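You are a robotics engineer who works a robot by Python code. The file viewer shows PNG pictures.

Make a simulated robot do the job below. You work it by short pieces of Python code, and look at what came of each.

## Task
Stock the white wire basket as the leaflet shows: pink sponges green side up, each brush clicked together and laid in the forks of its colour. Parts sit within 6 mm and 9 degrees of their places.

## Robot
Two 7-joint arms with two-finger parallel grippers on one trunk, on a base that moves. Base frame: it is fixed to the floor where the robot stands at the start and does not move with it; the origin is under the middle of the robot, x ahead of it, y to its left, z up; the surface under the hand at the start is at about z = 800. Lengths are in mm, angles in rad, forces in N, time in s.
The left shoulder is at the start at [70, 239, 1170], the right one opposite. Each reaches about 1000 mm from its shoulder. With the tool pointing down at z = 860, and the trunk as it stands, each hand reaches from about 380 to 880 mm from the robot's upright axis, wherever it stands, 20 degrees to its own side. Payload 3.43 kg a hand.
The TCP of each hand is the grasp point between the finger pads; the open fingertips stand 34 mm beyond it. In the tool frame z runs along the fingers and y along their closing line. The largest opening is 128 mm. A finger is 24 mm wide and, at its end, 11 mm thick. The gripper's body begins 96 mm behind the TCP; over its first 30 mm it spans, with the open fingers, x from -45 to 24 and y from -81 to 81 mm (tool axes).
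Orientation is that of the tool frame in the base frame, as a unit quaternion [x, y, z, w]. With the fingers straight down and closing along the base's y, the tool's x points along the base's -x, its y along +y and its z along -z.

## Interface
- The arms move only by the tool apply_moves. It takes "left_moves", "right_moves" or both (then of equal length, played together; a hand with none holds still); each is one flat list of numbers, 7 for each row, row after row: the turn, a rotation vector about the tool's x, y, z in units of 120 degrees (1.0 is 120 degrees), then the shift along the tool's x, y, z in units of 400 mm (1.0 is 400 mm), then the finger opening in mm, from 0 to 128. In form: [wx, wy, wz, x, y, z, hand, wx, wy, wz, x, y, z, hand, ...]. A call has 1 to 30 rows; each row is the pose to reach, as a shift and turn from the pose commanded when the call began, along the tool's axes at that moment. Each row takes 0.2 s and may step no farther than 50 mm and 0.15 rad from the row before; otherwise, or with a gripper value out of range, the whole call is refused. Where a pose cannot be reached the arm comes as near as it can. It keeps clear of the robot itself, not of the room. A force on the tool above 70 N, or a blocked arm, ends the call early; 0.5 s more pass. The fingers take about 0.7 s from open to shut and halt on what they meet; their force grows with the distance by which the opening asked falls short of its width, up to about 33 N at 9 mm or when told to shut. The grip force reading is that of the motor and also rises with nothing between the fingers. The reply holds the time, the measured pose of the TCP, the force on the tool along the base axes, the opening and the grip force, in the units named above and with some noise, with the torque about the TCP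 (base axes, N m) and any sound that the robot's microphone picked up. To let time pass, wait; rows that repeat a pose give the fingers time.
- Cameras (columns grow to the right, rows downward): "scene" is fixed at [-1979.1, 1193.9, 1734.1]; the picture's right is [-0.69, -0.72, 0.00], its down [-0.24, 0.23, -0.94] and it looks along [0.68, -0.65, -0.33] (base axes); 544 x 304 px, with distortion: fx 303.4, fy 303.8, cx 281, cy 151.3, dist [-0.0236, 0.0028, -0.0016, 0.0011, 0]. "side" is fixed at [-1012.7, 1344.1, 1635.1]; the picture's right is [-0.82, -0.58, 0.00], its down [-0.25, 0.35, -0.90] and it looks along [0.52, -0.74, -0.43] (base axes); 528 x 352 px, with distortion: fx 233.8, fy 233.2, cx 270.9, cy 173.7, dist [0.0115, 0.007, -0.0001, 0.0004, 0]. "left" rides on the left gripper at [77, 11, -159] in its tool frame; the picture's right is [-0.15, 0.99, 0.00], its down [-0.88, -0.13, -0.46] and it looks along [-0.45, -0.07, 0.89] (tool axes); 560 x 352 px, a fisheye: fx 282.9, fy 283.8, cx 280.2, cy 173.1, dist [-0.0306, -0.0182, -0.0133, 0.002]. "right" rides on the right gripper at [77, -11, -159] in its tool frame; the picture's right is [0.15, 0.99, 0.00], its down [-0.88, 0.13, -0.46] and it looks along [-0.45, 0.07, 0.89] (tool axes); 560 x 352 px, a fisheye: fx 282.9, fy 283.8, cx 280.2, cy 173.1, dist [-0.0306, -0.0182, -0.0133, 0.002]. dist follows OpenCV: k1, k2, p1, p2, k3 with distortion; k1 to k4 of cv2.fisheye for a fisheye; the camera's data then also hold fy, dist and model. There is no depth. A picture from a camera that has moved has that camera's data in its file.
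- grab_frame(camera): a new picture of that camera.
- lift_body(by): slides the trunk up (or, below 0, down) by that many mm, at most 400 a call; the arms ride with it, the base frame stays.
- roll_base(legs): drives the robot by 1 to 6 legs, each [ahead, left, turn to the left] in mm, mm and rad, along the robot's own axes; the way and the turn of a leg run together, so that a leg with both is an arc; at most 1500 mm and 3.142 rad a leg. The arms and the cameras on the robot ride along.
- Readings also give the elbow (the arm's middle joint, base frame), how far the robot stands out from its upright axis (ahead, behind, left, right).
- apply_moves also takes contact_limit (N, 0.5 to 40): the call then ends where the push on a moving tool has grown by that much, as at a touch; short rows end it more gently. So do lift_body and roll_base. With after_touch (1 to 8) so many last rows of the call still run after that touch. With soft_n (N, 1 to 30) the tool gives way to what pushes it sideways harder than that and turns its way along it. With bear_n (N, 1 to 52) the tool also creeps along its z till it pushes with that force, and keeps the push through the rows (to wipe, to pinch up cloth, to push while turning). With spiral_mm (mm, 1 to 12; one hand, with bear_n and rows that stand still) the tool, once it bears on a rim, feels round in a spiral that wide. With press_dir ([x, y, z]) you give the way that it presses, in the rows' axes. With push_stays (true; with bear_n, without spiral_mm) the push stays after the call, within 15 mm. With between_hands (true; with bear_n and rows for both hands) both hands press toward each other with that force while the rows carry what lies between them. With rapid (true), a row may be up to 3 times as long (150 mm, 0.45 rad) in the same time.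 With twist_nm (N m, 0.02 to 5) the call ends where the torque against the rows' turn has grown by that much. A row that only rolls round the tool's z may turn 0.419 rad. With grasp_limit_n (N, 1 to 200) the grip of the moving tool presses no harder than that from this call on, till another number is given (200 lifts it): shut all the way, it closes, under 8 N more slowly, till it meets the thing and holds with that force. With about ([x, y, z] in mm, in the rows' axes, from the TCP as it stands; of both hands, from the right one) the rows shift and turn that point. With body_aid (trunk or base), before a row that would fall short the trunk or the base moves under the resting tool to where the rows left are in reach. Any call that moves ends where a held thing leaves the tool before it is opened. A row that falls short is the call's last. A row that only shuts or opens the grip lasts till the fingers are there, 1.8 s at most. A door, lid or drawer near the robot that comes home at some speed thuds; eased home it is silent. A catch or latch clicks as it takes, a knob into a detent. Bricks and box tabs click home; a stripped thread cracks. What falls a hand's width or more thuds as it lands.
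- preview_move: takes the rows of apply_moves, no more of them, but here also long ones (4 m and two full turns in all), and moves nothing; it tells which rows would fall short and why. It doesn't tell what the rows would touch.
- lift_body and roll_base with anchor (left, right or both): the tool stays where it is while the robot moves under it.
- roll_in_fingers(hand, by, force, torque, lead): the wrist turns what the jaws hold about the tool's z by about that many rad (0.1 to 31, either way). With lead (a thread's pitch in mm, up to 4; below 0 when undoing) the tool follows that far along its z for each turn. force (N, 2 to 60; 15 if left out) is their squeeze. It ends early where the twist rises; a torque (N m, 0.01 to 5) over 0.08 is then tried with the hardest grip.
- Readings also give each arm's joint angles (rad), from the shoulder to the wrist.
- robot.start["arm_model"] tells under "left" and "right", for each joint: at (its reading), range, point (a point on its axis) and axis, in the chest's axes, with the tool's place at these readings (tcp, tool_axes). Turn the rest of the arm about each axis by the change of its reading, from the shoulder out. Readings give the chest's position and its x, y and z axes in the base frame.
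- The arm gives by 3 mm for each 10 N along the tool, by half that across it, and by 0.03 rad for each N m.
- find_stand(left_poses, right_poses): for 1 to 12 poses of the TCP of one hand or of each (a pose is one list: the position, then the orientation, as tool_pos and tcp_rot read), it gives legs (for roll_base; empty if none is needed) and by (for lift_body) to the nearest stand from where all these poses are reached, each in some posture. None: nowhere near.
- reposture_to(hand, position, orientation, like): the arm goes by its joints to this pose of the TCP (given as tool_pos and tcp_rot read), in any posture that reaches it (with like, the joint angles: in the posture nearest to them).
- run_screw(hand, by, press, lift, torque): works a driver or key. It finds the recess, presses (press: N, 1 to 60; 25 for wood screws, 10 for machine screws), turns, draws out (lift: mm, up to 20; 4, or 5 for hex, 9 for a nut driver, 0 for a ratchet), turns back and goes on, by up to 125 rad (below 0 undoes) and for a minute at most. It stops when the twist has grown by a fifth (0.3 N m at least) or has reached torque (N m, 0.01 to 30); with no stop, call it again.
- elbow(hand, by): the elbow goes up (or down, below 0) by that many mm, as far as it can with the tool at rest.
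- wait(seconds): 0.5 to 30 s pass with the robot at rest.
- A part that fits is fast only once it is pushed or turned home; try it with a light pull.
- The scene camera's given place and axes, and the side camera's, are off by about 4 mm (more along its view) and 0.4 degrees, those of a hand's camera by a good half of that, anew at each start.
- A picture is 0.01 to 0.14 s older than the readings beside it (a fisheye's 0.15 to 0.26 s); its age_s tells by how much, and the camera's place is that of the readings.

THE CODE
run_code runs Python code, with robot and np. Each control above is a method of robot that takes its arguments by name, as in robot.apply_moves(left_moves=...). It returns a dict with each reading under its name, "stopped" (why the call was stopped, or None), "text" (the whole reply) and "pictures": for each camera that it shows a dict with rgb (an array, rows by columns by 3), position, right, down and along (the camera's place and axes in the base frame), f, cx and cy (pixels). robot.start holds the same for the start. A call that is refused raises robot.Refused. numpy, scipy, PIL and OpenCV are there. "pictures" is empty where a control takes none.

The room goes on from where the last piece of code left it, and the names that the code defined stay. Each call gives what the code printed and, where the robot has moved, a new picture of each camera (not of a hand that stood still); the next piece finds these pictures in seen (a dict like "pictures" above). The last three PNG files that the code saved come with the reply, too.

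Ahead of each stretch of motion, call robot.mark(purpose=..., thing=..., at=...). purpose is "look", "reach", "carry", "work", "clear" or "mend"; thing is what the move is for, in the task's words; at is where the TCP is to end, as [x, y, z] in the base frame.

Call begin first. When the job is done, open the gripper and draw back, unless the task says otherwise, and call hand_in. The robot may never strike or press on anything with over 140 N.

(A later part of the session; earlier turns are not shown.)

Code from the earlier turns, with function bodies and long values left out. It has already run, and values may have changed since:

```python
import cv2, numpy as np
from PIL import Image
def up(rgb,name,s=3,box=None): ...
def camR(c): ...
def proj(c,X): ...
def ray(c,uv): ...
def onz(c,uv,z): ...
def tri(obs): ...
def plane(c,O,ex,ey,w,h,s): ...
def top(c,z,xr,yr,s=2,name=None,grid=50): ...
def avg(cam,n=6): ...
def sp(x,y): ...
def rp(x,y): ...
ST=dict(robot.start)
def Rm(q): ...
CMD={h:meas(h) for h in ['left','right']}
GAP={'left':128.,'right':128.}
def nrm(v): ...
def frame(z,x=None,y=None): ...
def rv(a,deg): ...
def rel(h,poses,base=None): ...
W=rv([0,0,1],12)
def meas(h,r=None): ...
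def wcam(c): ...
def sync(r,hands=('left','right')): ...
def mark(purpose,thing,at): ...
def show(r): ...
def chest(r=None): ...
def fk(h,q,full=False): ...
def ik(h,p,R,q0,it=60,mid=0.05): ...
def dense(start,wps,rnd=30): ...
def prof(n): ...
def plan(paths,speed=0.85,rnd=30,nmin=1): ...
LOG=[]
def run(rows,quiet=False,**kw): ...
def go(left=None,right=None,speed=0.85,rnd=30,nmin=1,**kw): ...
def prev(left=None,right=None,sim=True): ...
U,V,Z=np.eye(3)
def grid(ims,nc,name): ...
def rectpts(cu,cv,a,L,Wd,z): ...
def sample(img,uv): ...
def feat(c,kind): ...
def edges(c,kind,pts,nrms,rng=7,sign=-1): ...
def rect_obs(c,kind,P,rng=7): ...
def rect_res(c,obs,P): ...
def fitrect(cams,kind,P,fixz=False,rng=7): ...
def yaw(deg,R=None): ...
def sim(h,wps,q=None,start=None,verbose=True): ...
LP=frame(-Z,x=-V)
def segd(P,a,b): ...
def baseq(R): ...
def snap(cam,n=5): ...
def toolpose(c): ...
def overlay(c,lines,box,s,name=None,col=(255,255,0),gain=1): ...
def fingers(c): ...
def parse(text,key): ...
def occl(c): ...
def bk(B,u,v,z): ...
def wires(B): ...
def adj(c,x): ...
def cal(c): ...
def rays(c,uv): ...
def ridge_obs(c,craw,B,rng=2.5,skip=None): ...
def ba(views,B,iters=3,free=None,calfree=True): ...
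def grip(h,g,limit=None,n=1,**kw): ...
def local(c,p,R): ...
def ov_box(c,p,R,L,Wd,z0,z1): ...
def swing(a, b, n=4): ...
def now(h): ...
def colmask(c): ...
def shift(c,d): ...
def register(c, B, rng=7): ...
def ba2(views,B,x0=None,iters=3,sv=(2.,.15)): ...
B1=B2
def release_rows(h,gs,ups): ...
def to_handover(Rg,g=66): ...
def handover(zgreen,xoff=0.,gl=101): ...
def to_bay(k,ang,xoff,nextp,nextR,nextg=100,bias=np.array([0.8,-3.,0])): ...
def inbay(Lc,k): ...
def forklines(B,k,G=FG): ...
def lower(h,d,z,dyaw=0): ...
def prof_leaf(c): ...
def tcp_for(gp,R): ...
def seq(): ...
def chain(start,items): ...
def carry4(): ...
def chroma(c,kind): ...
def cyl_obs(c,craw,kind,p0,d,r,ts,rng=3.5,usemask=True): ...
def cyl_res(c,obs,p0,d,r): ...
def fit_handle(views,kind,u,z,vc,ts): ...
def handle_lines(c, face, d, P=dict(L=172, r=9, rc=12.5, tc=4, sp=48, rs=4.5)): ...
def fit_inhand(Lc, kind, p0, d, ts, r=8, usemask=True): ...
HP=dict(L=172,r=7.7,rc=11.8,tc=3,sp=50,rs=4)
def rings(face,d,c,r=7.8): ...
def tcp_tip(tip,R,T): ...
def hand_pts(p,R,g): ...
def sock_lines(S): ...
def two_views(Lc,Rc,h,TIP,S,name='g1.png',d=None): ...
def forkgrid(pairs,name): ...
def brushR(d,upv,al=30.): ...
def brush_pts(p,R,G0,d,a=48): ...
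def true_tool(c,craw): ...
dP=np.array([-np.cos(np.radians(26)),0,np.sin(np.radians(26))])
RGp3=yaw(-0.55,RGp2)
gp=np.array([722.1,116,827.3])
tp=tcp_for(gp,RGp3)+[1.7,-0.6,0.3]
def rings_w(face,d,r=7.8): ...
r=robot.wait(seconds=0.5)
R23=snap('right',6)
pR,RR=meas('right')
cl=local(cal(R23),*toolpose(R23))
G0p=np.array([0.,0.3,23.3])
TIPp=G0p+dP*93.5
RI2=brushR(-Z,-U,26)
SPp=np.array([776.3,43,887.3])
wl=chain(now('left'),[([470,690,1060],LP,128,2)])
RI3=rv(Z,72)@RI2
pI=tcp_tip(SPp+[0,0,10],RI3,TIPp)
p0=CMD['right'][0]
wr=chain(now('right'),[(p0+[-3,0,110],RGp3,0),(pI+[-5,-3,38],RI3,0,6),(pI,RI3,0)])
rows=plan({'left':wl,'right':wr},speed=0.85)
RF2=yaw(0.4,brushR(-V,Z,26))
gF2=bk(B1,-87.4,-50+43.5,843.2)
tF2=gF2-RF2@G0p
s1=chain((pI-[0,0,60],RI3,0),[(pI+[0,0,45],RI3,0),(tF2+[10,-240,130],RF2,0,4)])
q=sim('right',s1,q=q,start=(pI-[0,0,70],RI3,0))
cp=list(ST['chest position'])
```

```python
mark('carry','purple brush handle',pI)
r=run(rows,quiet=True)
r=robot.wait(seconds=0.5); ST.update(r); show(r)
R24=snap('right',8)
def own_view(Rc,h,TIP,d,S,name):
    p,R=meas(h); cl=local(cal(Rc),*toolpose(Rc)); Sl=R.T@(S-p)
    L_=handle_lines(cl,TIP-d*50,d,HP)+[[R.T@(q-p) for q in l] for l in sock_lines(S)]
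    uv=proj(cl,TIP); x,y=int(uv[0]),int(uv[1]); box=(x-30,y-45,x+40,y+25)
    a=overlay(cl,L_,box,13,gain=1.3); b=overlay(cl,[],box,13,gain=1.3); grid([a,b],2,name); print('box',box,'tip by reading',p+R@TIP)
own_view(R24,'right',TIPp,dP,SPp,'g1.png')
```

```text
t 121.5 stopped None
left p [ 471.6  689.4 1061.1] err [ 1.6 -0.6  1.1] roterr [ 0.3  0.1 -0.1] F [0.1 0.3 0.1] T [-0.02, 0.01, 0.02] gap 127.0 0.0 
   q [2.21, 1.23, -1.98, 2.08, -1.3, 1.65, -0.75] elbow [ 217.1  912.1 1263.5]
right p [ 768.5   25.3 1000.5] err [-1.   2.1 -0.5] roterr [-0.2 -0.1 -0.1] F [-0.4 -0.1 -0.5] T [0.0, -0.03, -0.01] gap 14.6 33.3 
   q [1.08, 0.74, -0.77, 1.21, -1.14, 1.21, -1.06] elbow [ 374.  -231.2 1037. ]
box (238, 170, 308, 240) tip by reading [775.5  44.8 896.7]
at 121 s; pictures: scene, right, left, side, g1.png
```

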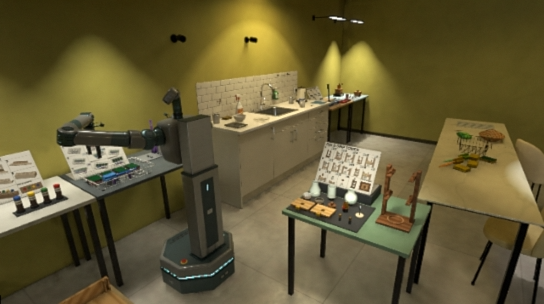

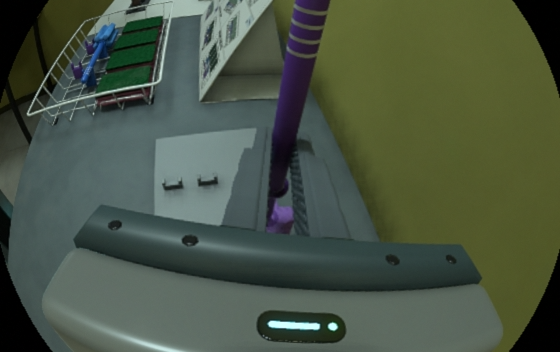

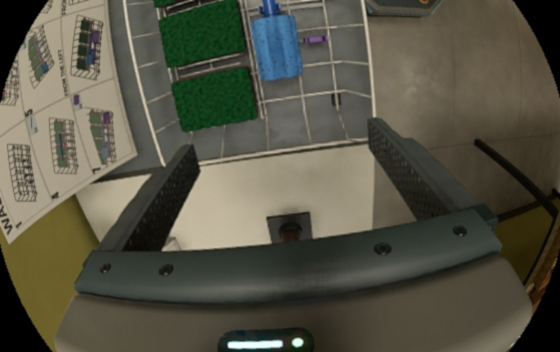

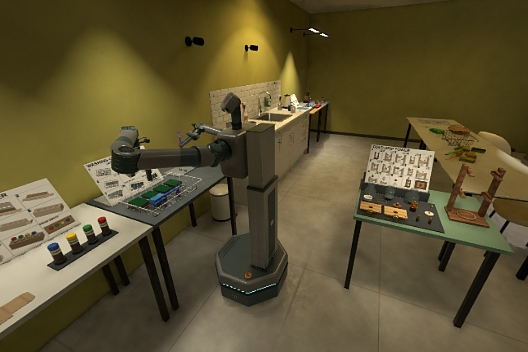

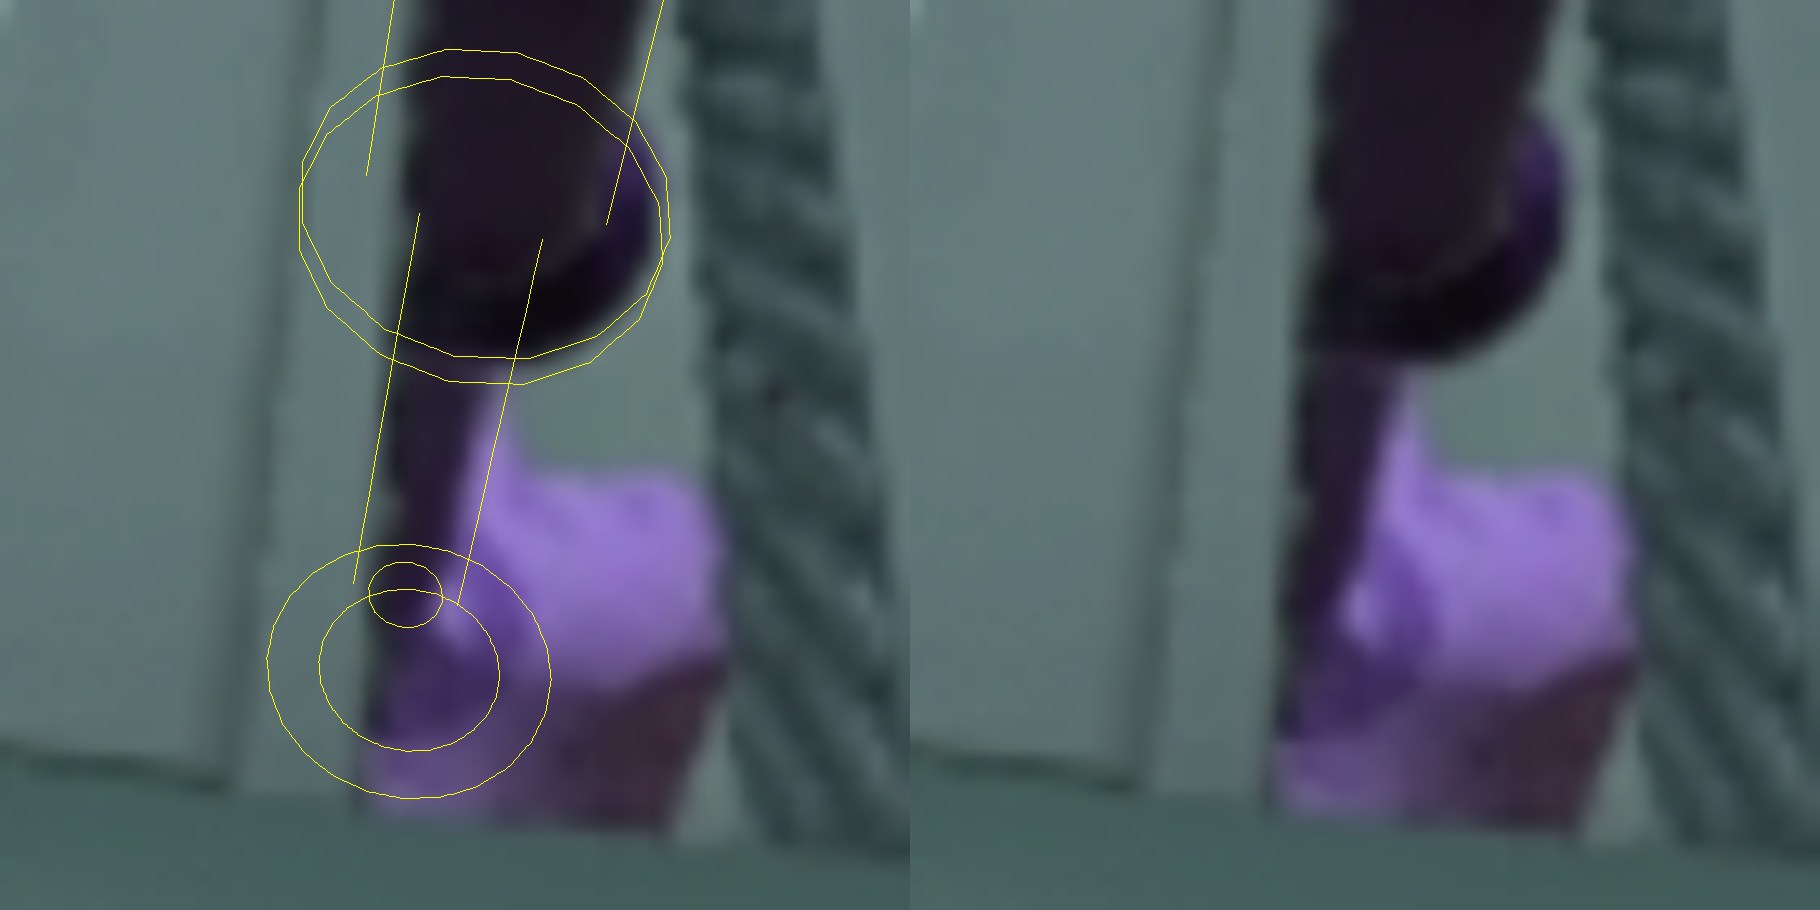

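```python
import inspect
print(CMD, GAP)
print(meas('right'))
print(TIPp,dP,SPp,G0p)
```

```text
{'left': (array([ 470.,  690., 1060.]), array([[-0., -1.,  0.],
       [-1., -0., -0.],
       [ 0., -0., -1.]])), 'right': (array([ 769.5,   23.2, 1001. ]), array([[ 0.1,  1. ,  0.3],
       [ 0.4, -0.3,  0.9],
       [ 0.9,  0. , -0.4]]))} {'left': np.float64(128.0), 'right': np.float64(0.0)}
(array([ 768.5,   25.3, 1000.5]), array([[ 0.1,  1. ,  0.3],
       [ 0.4, -0.3,  0.9],
       [ 0.9,  0. , -0.4]]))
[-84.    0.3  64.3] [-0.9  0.   0.4] [776.3  43.  887.3] [ 0.   0.3 23.3]
at 121 s; pictures: none, as the robot has not moved
```

```python
R25=snap('right',8)
own_view(R25,'right',TIPp,dP,SPp,'g1.png')
Image.fromarray(R25['rgb']).resize((1120,704),Image.BICUBIC).save('g2.png')
```

```text
box (238, 170, 308, 240) tip by reading [775.5  44.8 896.7]
at 121 s; pictures: g1.png, g2.png
```

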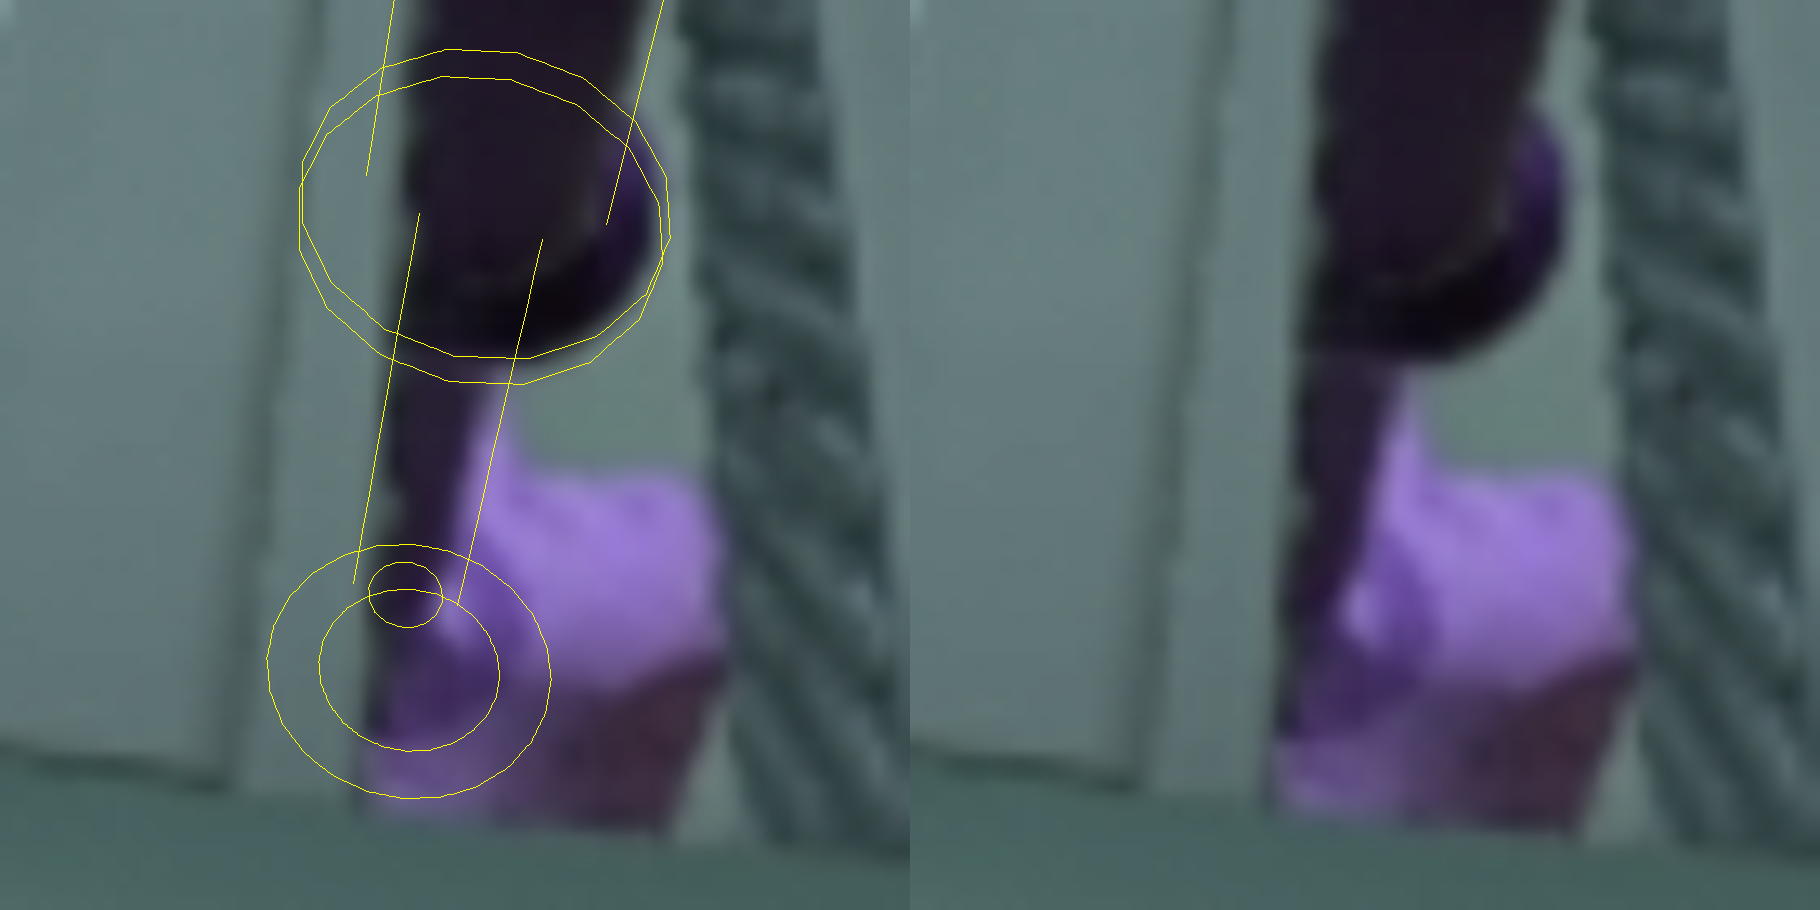

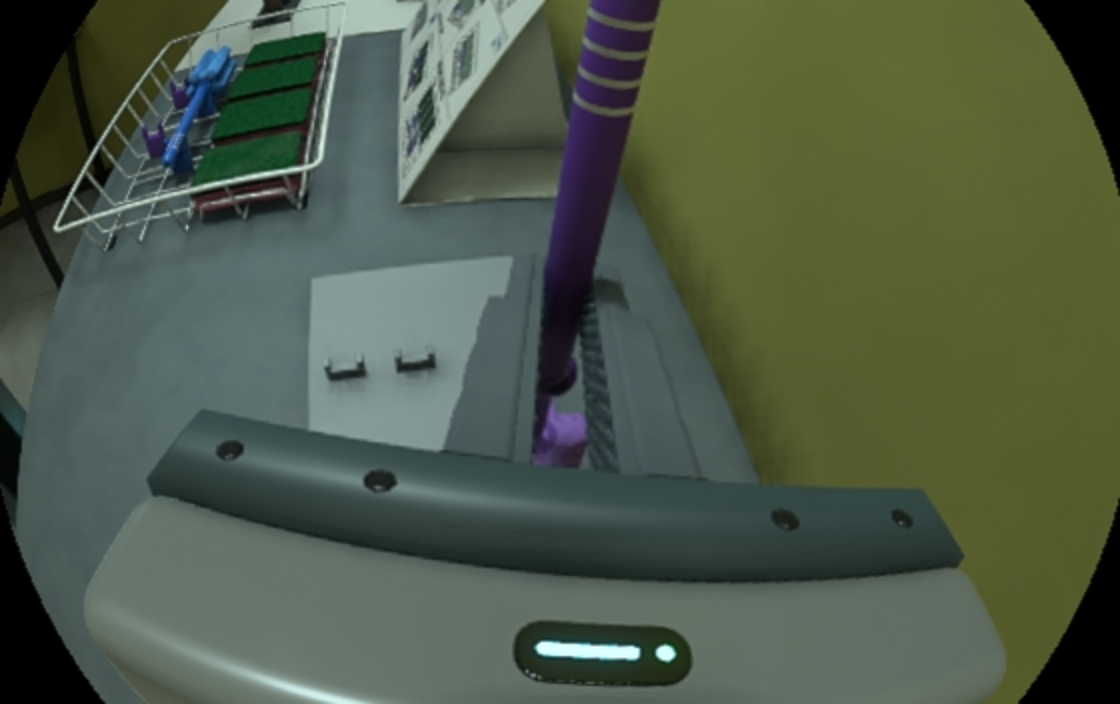

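```python
pI2=pI+np.array([1.0,2.0,-6.0])
mark('work','purple handle into purple brush head',pI2+[0,0,-57])
r=run({'right':[(pI+(pI2-pI)*t,RI3,0) for t in (.5,1,1,1)]})
R26=snap('right',8)
own_view(R26,'right',TIPp,dP,SPp+np.array([0.3,4.0,0]),'g1.png')
```

```text
t 122.3 stopped None
left p [ 471.7  689.3 1061. ] err [ 1.7 -0.7  1. ] roterr [ 0.3  0.1 -0.1] F [-0.4  0.7 -0.3] T [0.01, 0.03, -0.01] gap 127.0 0.1 
   q [2.21, 1.23, -1.98, 2.08, -1.3, 1.65, -0.75] elbow [ 217.1  912.1 1263.5]
right p [770.1  26.9 995.8] err [-0.4  1.7  0.8] roterr [-0.2 -0.1 -0.1] F [ 0.6 -0.2  0.6] T [-0.02, 0.01, -0.02] gap 14.6 32.9 
   q [1.07, 0.73, -0.77, 1.21, -1.15, 1.2, -1.06] elbow [ 370.8 -229.2 1031.4]
  > right joints allow a turn about the tool's z of: [4.887, -1.92]
box (238, 170, 308, 240) tip by reading [777.   46.4 892. ]
at 122 s; pictures: scene, right, side, g1.png
```

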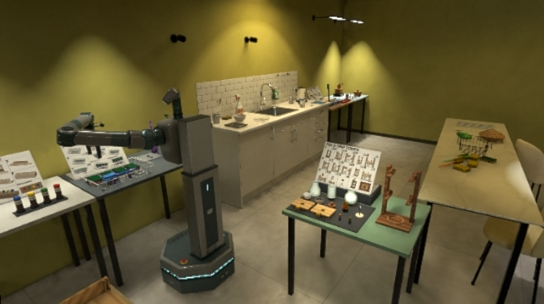

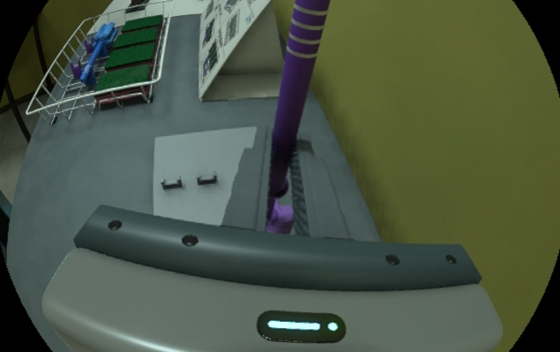

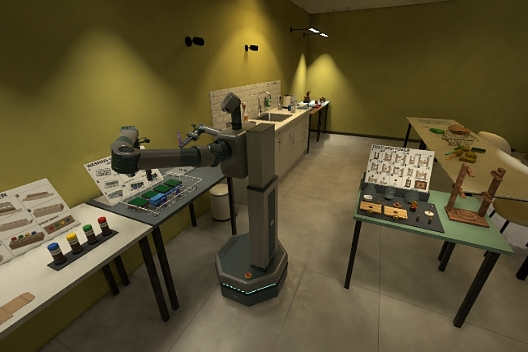

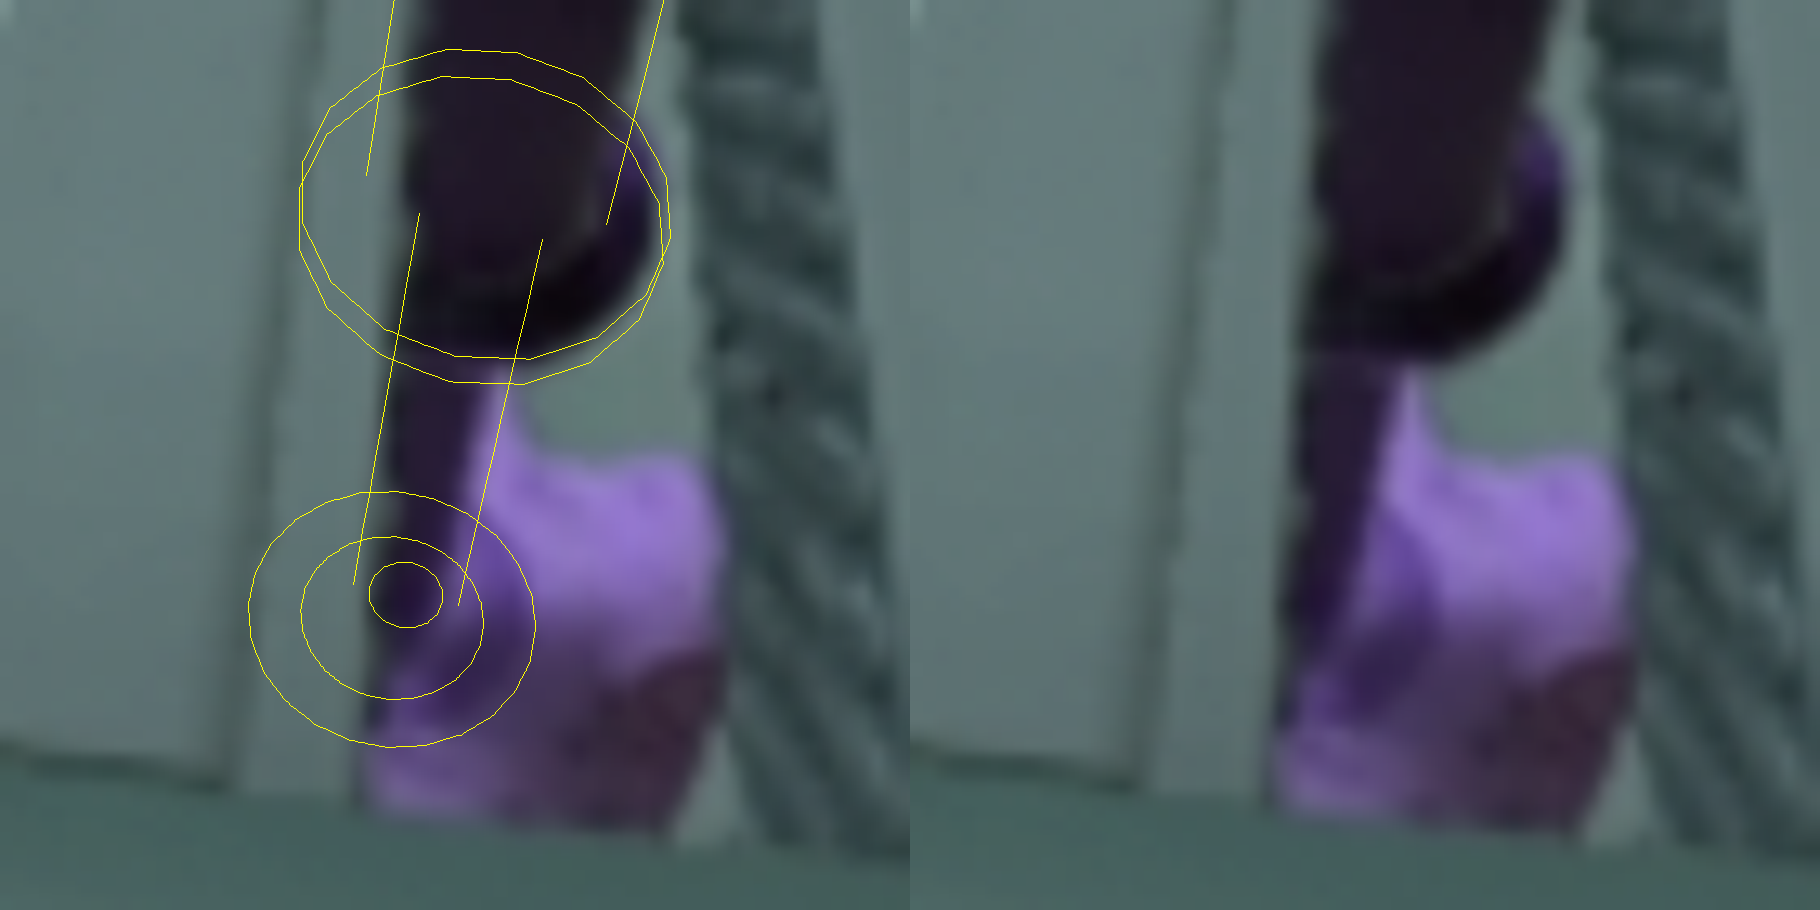

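```python
pI3=pI2+np.array([0.1,0.4,0])
rows=[(pI3+[0,0,-d],RI3,0) for d in np.arange(4,50,4.5)]
r=run({'right':rows},contact_limit=8)
p,R=meas('right'); print('tip',p+R@TIPp)
```

```text
t 125.0 stopped stopped in row 11 (right hand): the force on the tool changed by as much as was asked; the commanded pose now lies on the row's line, as far along as the tool got
left p [ 471.7  689.4 1061. ] err [ 1.7 -0.6  1. ] roterr [ 0.3  0.1 -0.1] F [-0.5  0.4  0.1] T [-0.01, -0.01, -0.02] gap 127.0 0.0 
   q [2.21, 1.23, -1.98, 2.08, -1.3, 1.65, -0.75] elbow [ 217.1  912.1 1263.5]
right p [770.   27.5 960.4] err [-0.6  1.9 14.4] roterr [-0.  -0.2 -0.1] F [ 1.   0.5 -0.8] T [0.01, 0.02, 0.02] gap 14.6 32.9 
   q [1.02, 0.72, -0.76, 1.18, -1.14, 1.18, -1.12] elbow [ 369.7 -225.8 1011.3]
  > right joints allow a turn about the tool's z of: [4.887, -1.92]
  > stopped in row 11 (right hand): the force on the tool changed by as much as was asked; the commanded pose now lies on the row's line, as far along as the tool got
tip [777.2  47.2 856.7]
at 125 s; pictures: scene, right, side
```

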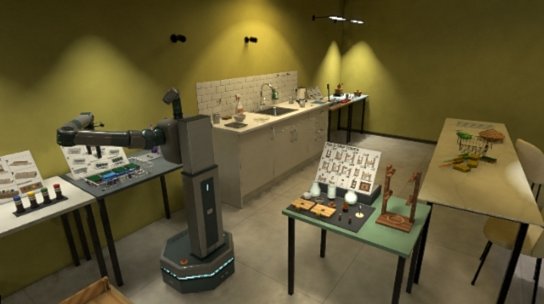

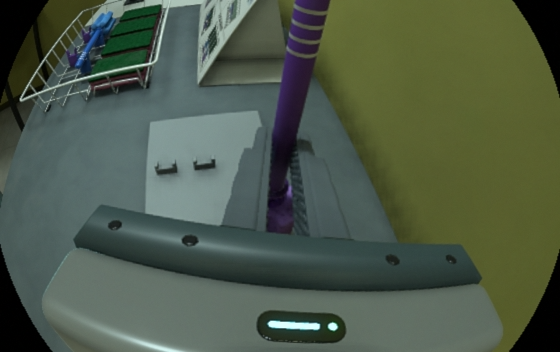

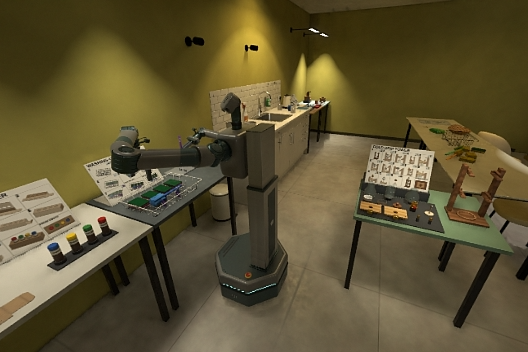

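```python
CMD['right']=(np.array([pI3[0],pI3[1],960.0]),RI3)
R27=snap('right',8)
own_view(R27,'right',TIPp,dP,SPp+np.array([0.8,4.2,0]),'g1.png')
for l in LOG:
    if 'snap' in l: print(l)
```

```text
box (238, 170, 308, 240) tip by reading [777.2  47.2 856.7]
time_s: 101.8
left_tool_pos: [713.0, 308.6, 946.5]
left_tcp_rot: [0.86, 0.09, 0.499, -0.052]
left_force: [-1.5, 0.4, 14.4]
left_ft_torque: [0.09, 0.02, -0.02]
left_finger_gap: 14.3
left_grasp_force: 33.2
left_joint angles: [1.787, -0.131, -2.178, 1.478, -2.435, 1.196, 2.058]
left_elbow: [384.1, 526.6, 1245.6]
right_tool_pos: [711.1, 144.9, 979.5]
right_tcp_rot: [0.751, -0.607, -0.2, -0.162]
right_force: [0.1, 0.2, 0.4]
right_ft_torque: [-0.03, -0.01, -0.01]
right_finger_gap: 109.7
right_grasp_force: 0.0
right_joint angles: [1.485, 0.749, -1.356, 1.189, -1.216, 1.471, 1.998]
right_elbow: [443.2, -141.5, 1150.3]
left joints allow a turn about the tool's z of: [5.236, -1.396]
trunk travel left (down, up): [-652.0, 288.0]
robot x, y, heading: [-56.5, 277.4, 0.201]
stands out: [799.0, 299.0, 305.0, 585.0]
chest position: [-53.7, 271.7, 1170.8]
chest axes: [[0.9787, 0.2053, -0.003], [-0.2053, 0.9787, 0.0016], [0.0032, -0.0009, 1.0]]
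heard: snap
at 125 s; pictures: g1.png
```

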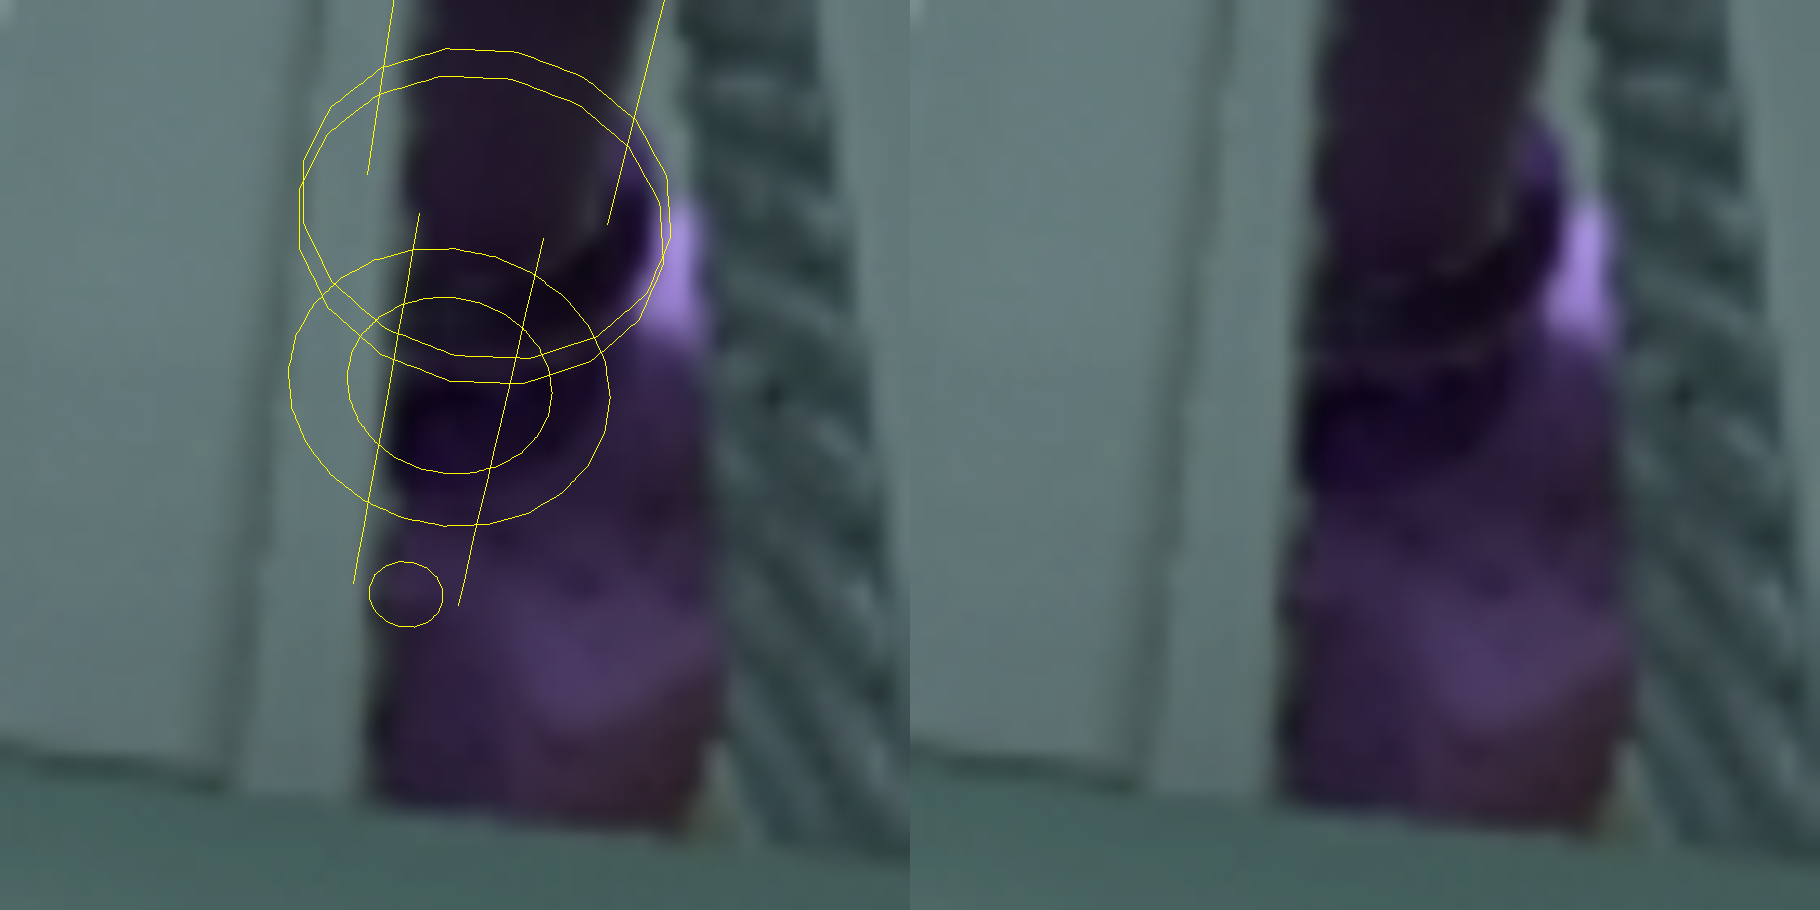

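```python
mark('work','purple handle clicked into purple brush head',[pI3[0],pI3[1],940])
rows=[(np.array([pI3[0],pI3[1],z]),RI3,0) for z in (956,952,948,944,940,936.5,934,934)]
r=run({'right':rows},contact_limit=35)
p,R=meas('right'); print('tip',p+R@TIPp)
R28=snap('right',8)
own_view(R28,'right',TIPp,dP,SPp+np.array([0.8,4.2,0]),'g1.png')
```

```text
t 126.9 stopped None
left p [ 471.7  689.2 1061.5] err [ 1.7 -0.8  1.5] roterr [ 0.2 -0.  -0.1] F [ 0.3 -0.3  0.2] T [-0.01, 0.01, 0.03] gap 127.0 0.0 
   q [2.21, 1.23, -1.98, 2.08, -1.3, 1.65, -0.75] elbow [ 217.1  912.1 1263.5]
right p [769.5  27.4 941.4] err [-1.1  1.8  7.4] roterr [ 0.4 -0.5 -0.1] F [ 0.  -1.4 11.2] T [0.06, -0.02, -0.02] gap 14.6 33.8 
   q [0.99, 0.7, -0.76, 1.16, -1.14, 1.17, -1.17] elbow [ 366.8 -223.3 1004.2]
  > right joints allow a turn about the tool's z of: [5.061, -1.745]
  > heard: snap
tip [777.2  47.9 837.9]
box (238, 170, 308, 240) tip by reading [777.2  47.9 837.9]
at 127 s; pictures: scene, right, side, g1.png
```

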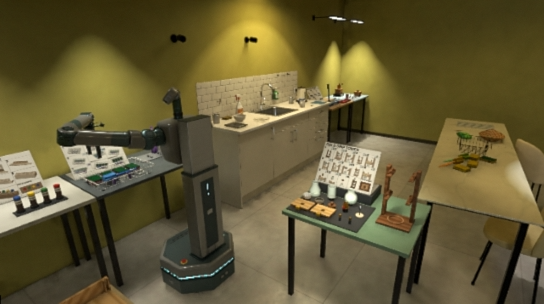

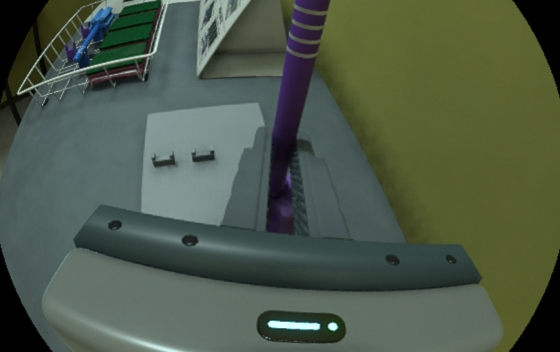

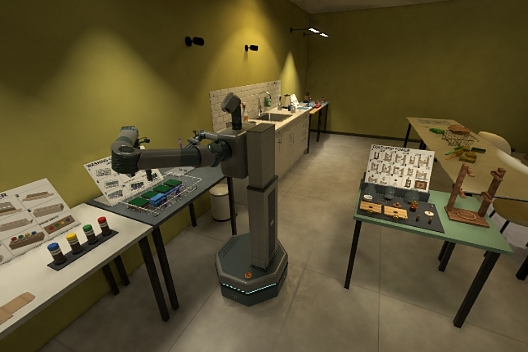

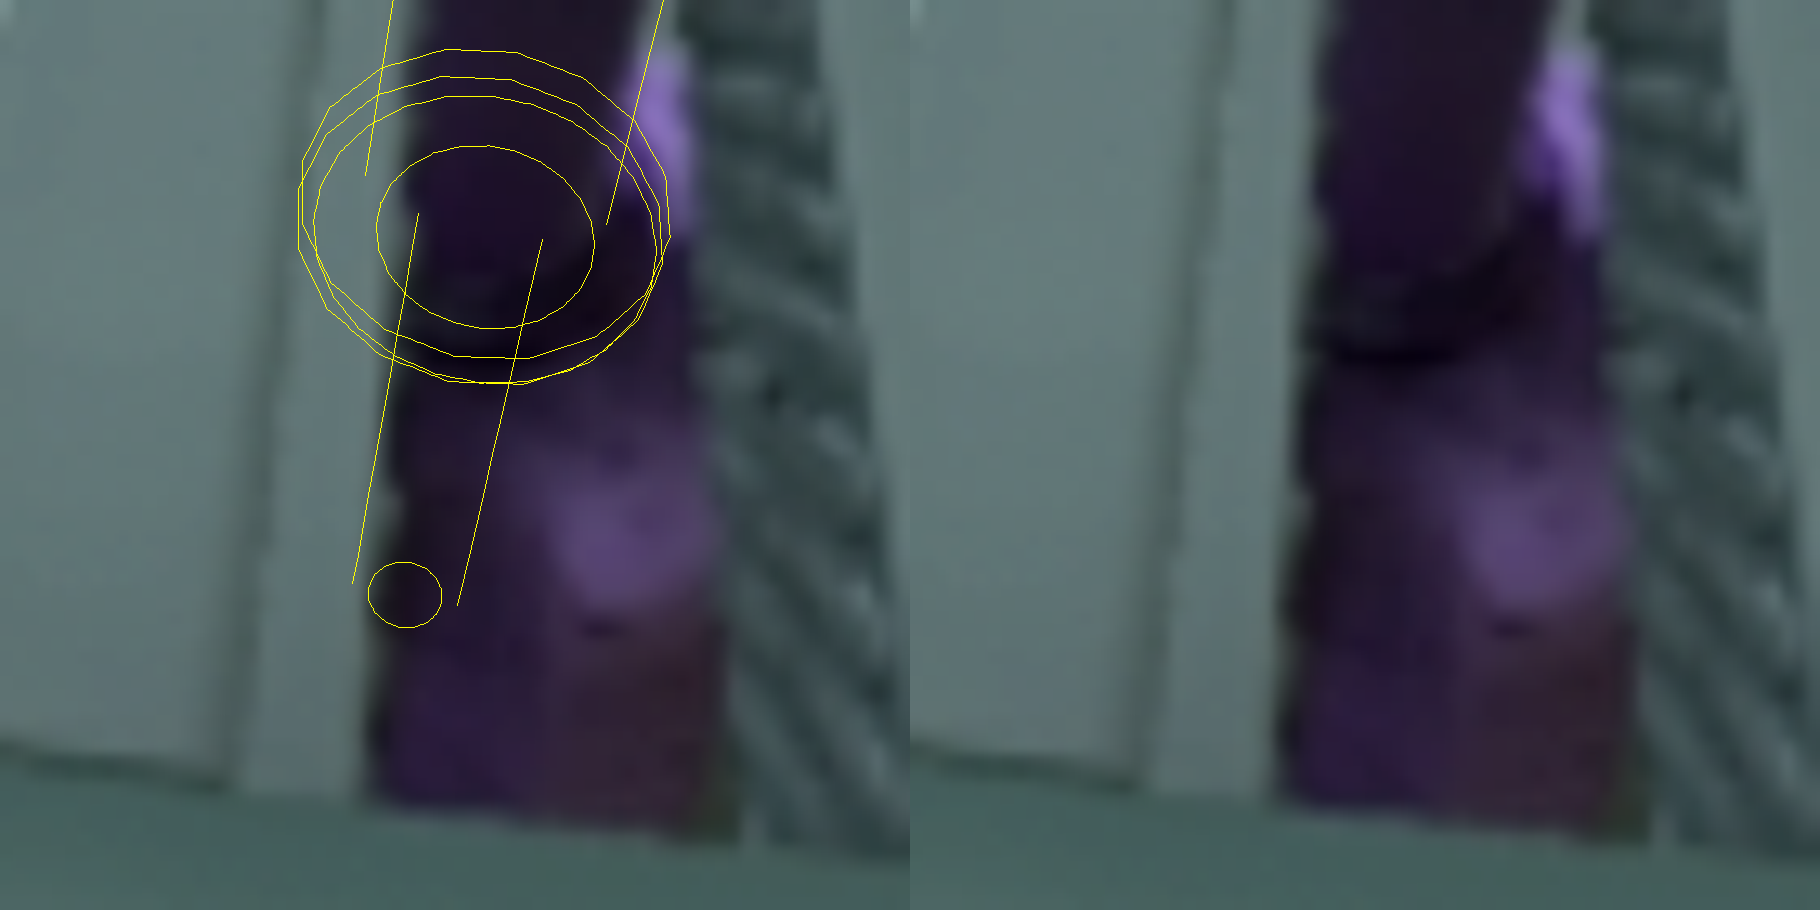

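```python
np.set_printoptions(precision=2,suppress=True)
print('tF2',tF2,'gF2',gF2,'\nRF2',RF2,'\nRI3',RI3)
p0=CMD['right'][0]
pS=tF2+[10,-240,130]
wps=chain(now('right'),[(p0+[0,0,45],RI3,0),(p0+[-15,5,120],RI3,0),(pS,RF2,0,6)])
sim('right',wps)
prev(right=wps)
rows=plan({'right':wps})['right']
for p,R,g in rows:
    b=brush_pts(p,R,G0p,dP,44); h=hand_pts(p,R,15)
    print(p,'brush minz %.0f'%b[:,2].min(),'u %.0f..%.0f v %.0f..%.0f'%(b[:,0].min(),b[:,0].max(),b[:,1].min(),b[:,1].max()),'hand minz %.0f'%h[:,2].min())
```

```text
tF2 [416.66 541.33 864.14] gF2 [417.03 531.12 843.2 ] 
RF2 [[-0.01  1.    0.  ]
 [ 0.9   0.01 -0.44]
 [-0.44  0.   -0.9 ]] 
RI3 [[ 0.14  0.95  0.28]
 [ 0.42 -0.31  0.85]
 [ 0.9   0.   -0.44]]
right [770.64  25.58 979.  ] [1.06, 0.71, -0.77, 1.17, -1.14, 1.2, -1.1] err 0.0 margin 0.80 maxstep 0.07 elbow [ 375.88 -226.32 1023.7 ]
right [ 755.64   30.58 1054.  ] [1.14, 0.76, -0.78, 1.28, -1.14, 1.22, -0.94] err 0.0 margin 0.79 maxstep 0.08 elbow [ 375.56 -242.02 1055.5 ]
right [ 700.81   75.7  1044.02] [1.22, 0.82, -0.93, 1.6, -1.37, 1.2, -0.65] err 0.0 margin 0.81 maxstep 0.18 elbow [ 367.73 -259.56 1081.96]
right [ 645.98  120.83 1034.05] [1.35, 0.79, -1.08, 1.83, -1.56, 1.32, -0.37] err 0.0 margin 0.68 maxstep 0.15 elbow [ 387.05 -246.99 1113.13]
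right [ 591.15  165.95 1024.07] [1.48, 0.67, -1.23, 1.97, -1.64, 1.52, -0.13] err 0.0 margin 0.49 maxstep 0.12 elbow [ 424.94 -203.94 1148.29]
right [ 536.32  211.08 1014.09] [1.61, 0.48, -1.4, 2.02, -1.6, 1.67, 0.07] err 0.0 margin 0.33 maxstep 0.11 elbow [ 464.78 -131.17 1192.59]
right [ 481.49  256.2  1004.12] [1.74, 0.24, -1.58, 1.98, -1.45, 1.75, 0.21] err 0.0 margin 0.26 maxstep 0.12 elbow [ 488.11  -33.12 1241.26]
right [426.66 301.33 994.14] [1.83, -0.03, -1.73, 1.87, -1.24, 1.78, 0.27] err 0.0 margin 0.23 maxstep 0.13 elbow [ 484.43   79.28 1276.82]
17 rows: every row is in reach
   right [1.87, -0.03, -1.77, 1.87, -1.22, 1.73, 0.25] worst 0.0 elbow [ 480.17   82.   1291.27]
[770.64  25.58 954.85] brush minz 823 u 751..804 v 19..72 hand minz 929
[766.92  26.82 996.32] brush minz 864 u 747..800 v 20..73 hand minz 971
[ 757.92   30.37 1036.78] brush minz 904 u 738..791 v 23..77 hand minz 1011
[ 732.57   49.56 1049.8 ] brush minz 913 u 712..766 v 28..90 hand minz 1021
[ 706.97   70.63 1045.14] brush minz 906 u 686..740 v 33..117 hand minz 1013
[ 681.37   91.7  1040.49] brush minz 900 u 660..714 v 38..151 hand minz 1006
[ 655.77  112.77 1035.83] brush minz 897 u 633..688 v 45..184 hand minz 999
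[ 630.17  133.84 1031.17] brush minz 896 u 606..662 v 52..216 hand minz 994
[ 604.57  154.9  1026.51] brush minz 896 u 580..636 v 61..246 hand minz 988
[ 578.97  175.98 1021.85] brush minz 899 u 553..610 v 71..275 hand minz 984
[ 553.37  197.04 1017.2 ] brush minz 904 u 526..584 v 83..303 hand minz 980
[ 527.77  218.12 1012.54] brush minz 910 u 500..558 v 97..329 hand minz 976
[ 502.17  239.18 1007.88] brush minz 917 u 474..532 v 113..353 hand minz 971
[ 476.57  260.25 1003.22] brush minz 926 u 449..506 v 130..376 hand minz 966
[450.97 281.32 998.57] brush minz 935 u 423..480 v 149..397 hand minz 962
[434.34 295.01 995.54] brush minz 942 u 407..463 v 163..409 hand minz 959
[426.66 301.33 994.14] brush minz 945 u 399..456 v 169..415 hand minz 958
at 127 s; pictures: scene, side
```

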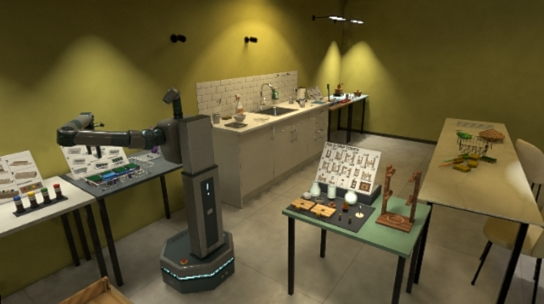

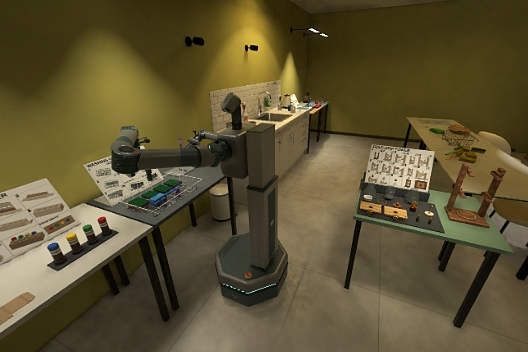

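```python
mark('carry','purple brush to the purple forks',tF2)
r=go(right=wps,speed=0.8)
```

```text
t 131.8 stopped None
left p [ 471.15  689.51 1060.9 ] err [ 1.15 -0.49  0.9 ] roterr [ 0.16 -0.02 -0.07] F [-0.12 -0.08 -0.8 ] T [-0.01, 0.01, -0.05] gap 127.0 0.2 
   q [2.23, 1.23, -2.0, 2.08, -1.3, 1.64, -0.75] elbow [ 216.65  910.55 1268.6 ]
right p [426.81 302.47 993.2 ] err [ 0.15  1.14 -0.94] roterr [-0.24 -0.02  0.03] F [ 1.08 -0.23 -0.3 ] T [0.04, -0.02, 0.02] gap 14.6 33.7 
   q [1.87, -0.03, -1.77, 1.89, -1.22, 1.73, 0.26] elbow [ 479.61   82.38 1294.2 ]
  > right joints allow a turn about the tool's z of: [2.967, -3.316]
at 132 s; pictures: scene, right, side
```

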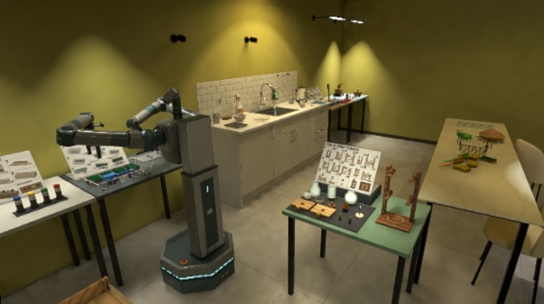

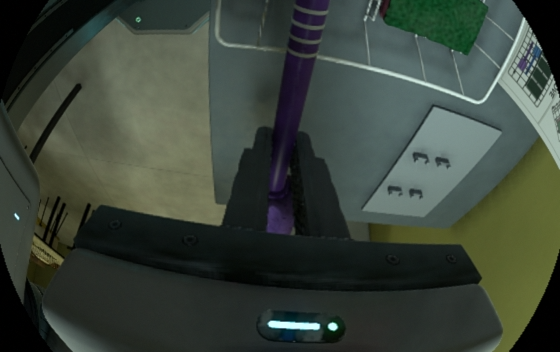

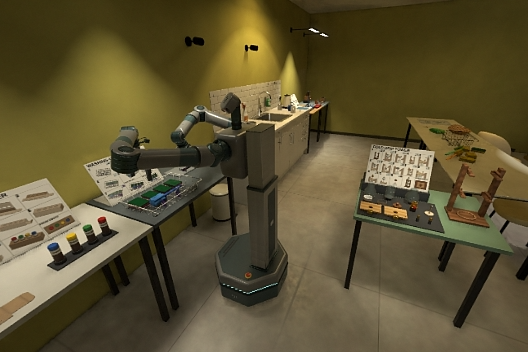

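```python
S9=snap('side',6)
print(ST['robot x, y, heading'] if 'robot x, y, heading' in ST else [k for k in ST])
xyh=ST['robot x, y, heading']; b=W.T@np.array([xyh[0],xyh[1],0]); print('base',b,'W ang',np.arctan2(W[1,0],W[0,0]), ST['stands out'])
circ=lambda c,r,z:[np.array([c[0]+r*np.cos(a),c[1]+r*np.sin(a),z]) for a in np.linspace(0,2*np.pi,33)]
overlay(S9,[circ(b,305,30),circ(b+[0,240,0],305,30),circ(b+[0,240,0],305,200)],(60,100,340,352),4,'g1.png',gain=1.6)
```

```text
[-56.6, 277.4, 0.203]
base [  2.31 283.11   0.  ] W ang 0.20943951023931953 [561.0, 299.0, 715.0, 299.0]
at 132 s; pictures: g1.png
```

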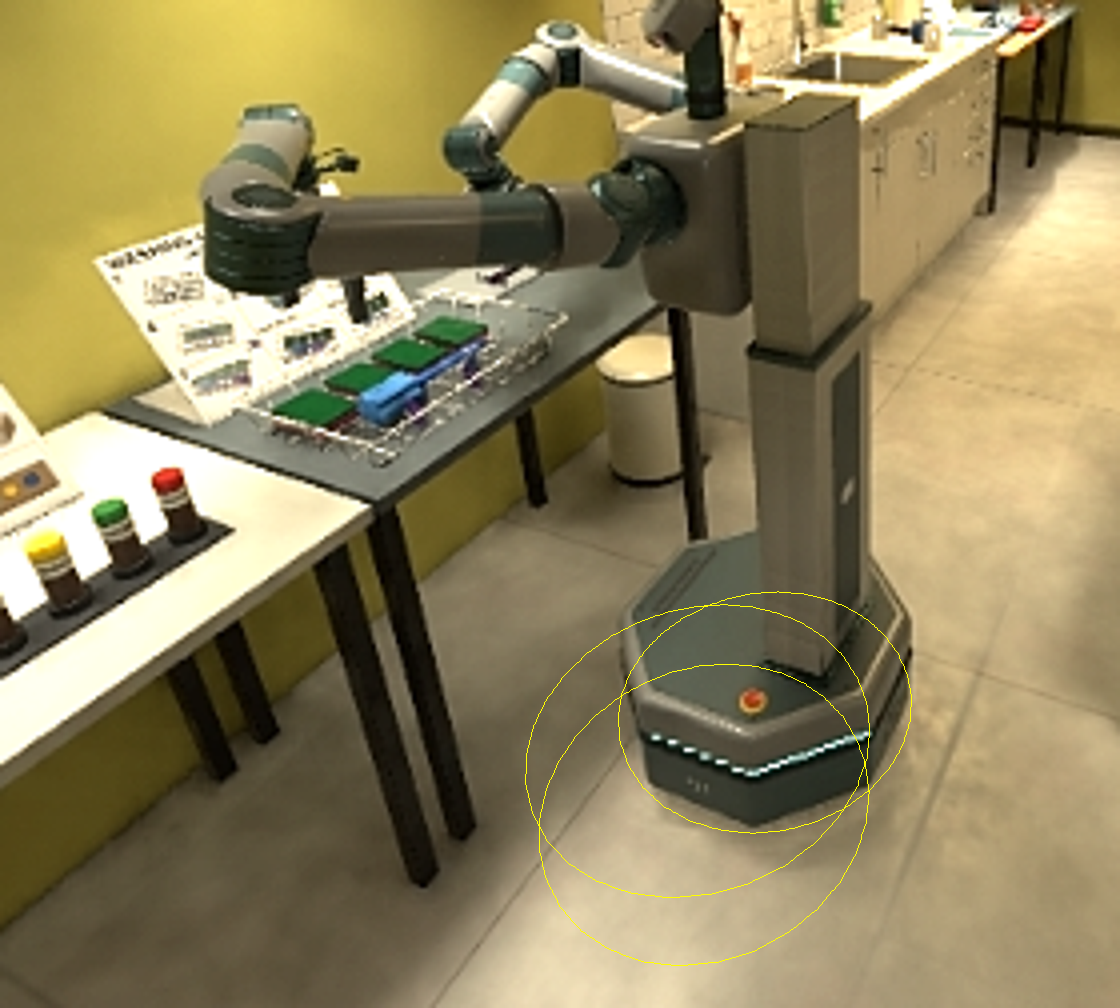

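```python
mark('carry','purple brush to the purple forks',tF2)
r=robot.roll_base(legs=[[0,240,0]]); ST.update(r); sync(r); show(r)
print(r['text'])
```

```text
t 133.5 stopped None
left p [ 475.14  929.01 1058.7 ] err [0. 0. 0.] roterr [0. 0. 0.] F [0.14 0.17 0.2 ] T [-0.08, 0.02, 0.02] gap 127.0 0.1 
   q [2.23, 1.22, -2.0, 2.09, -1.29, 1.64, -0.74] elbow [ 221.17 1147.29 1270.7 ]
right p [426.29 542.42 991.3 ] err [0. 0. 0.] roterr [0. 0. 0.] F [ 0.66  0.68 -0.3 ] T [-0.03, -0.0, 0.0] gap 14.6 33.0 
   q [1.87, -0.02, -1.77, 1.89, -1.22, 1.73, 0.26] elbow [ 478.76  316.48 1294.4 ]
time_s: 133.5
left_tool_pos: [271.6, 1007.5, 1058.7]
left_tcp_rot: [0.775, -0.631, -0.001, 0.001]
left_force: [0.1, 0.2, 0.2]
left_ft_torque: [-0.08, 0.0, 0.02]
left_finger_gap: 127.0
left_grasp_force: 0.1
left_joint angles: [2.229, 1.22, -1.997, 2.086, -1.293, 1.642, -0.744]
left_elbow: [-22.2, 1168.2, 1270.7]
right_tool_pos: [304.2, 619.2, 991.3]
right_tcp_rot: [0.61, 0.758, -0.143, 0.179]
right_force: [0.5, 0.8, -0.3]
right_ft_torque: [-0.03, -0.01, 0.0]
right_finger_gap: 14.6
right_grasp_force: 33.0
right_joint angles: [1.874, -0.023, -1.77, 1.894, -1.223, 1.726, 0.264]
right_elbow: [402.5, 409.1, 1294.4]
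trunk travel left (down, up): [-652.0, 288.0]
robot x, y, heading: [-108.2, 506.4, 0.202]
stands out: [561.0, 299.0, 720.0, 299.0]
chest position: [-103.7, 514.4, 1171.7]
chest axes: [[0.9794, 0.2021, -0.0036], [-0.2021, 0.9793, -0.0069], [0.0021, 0.0075, 1.0]]
at 134 s; pictures: scene, right, left, side
```

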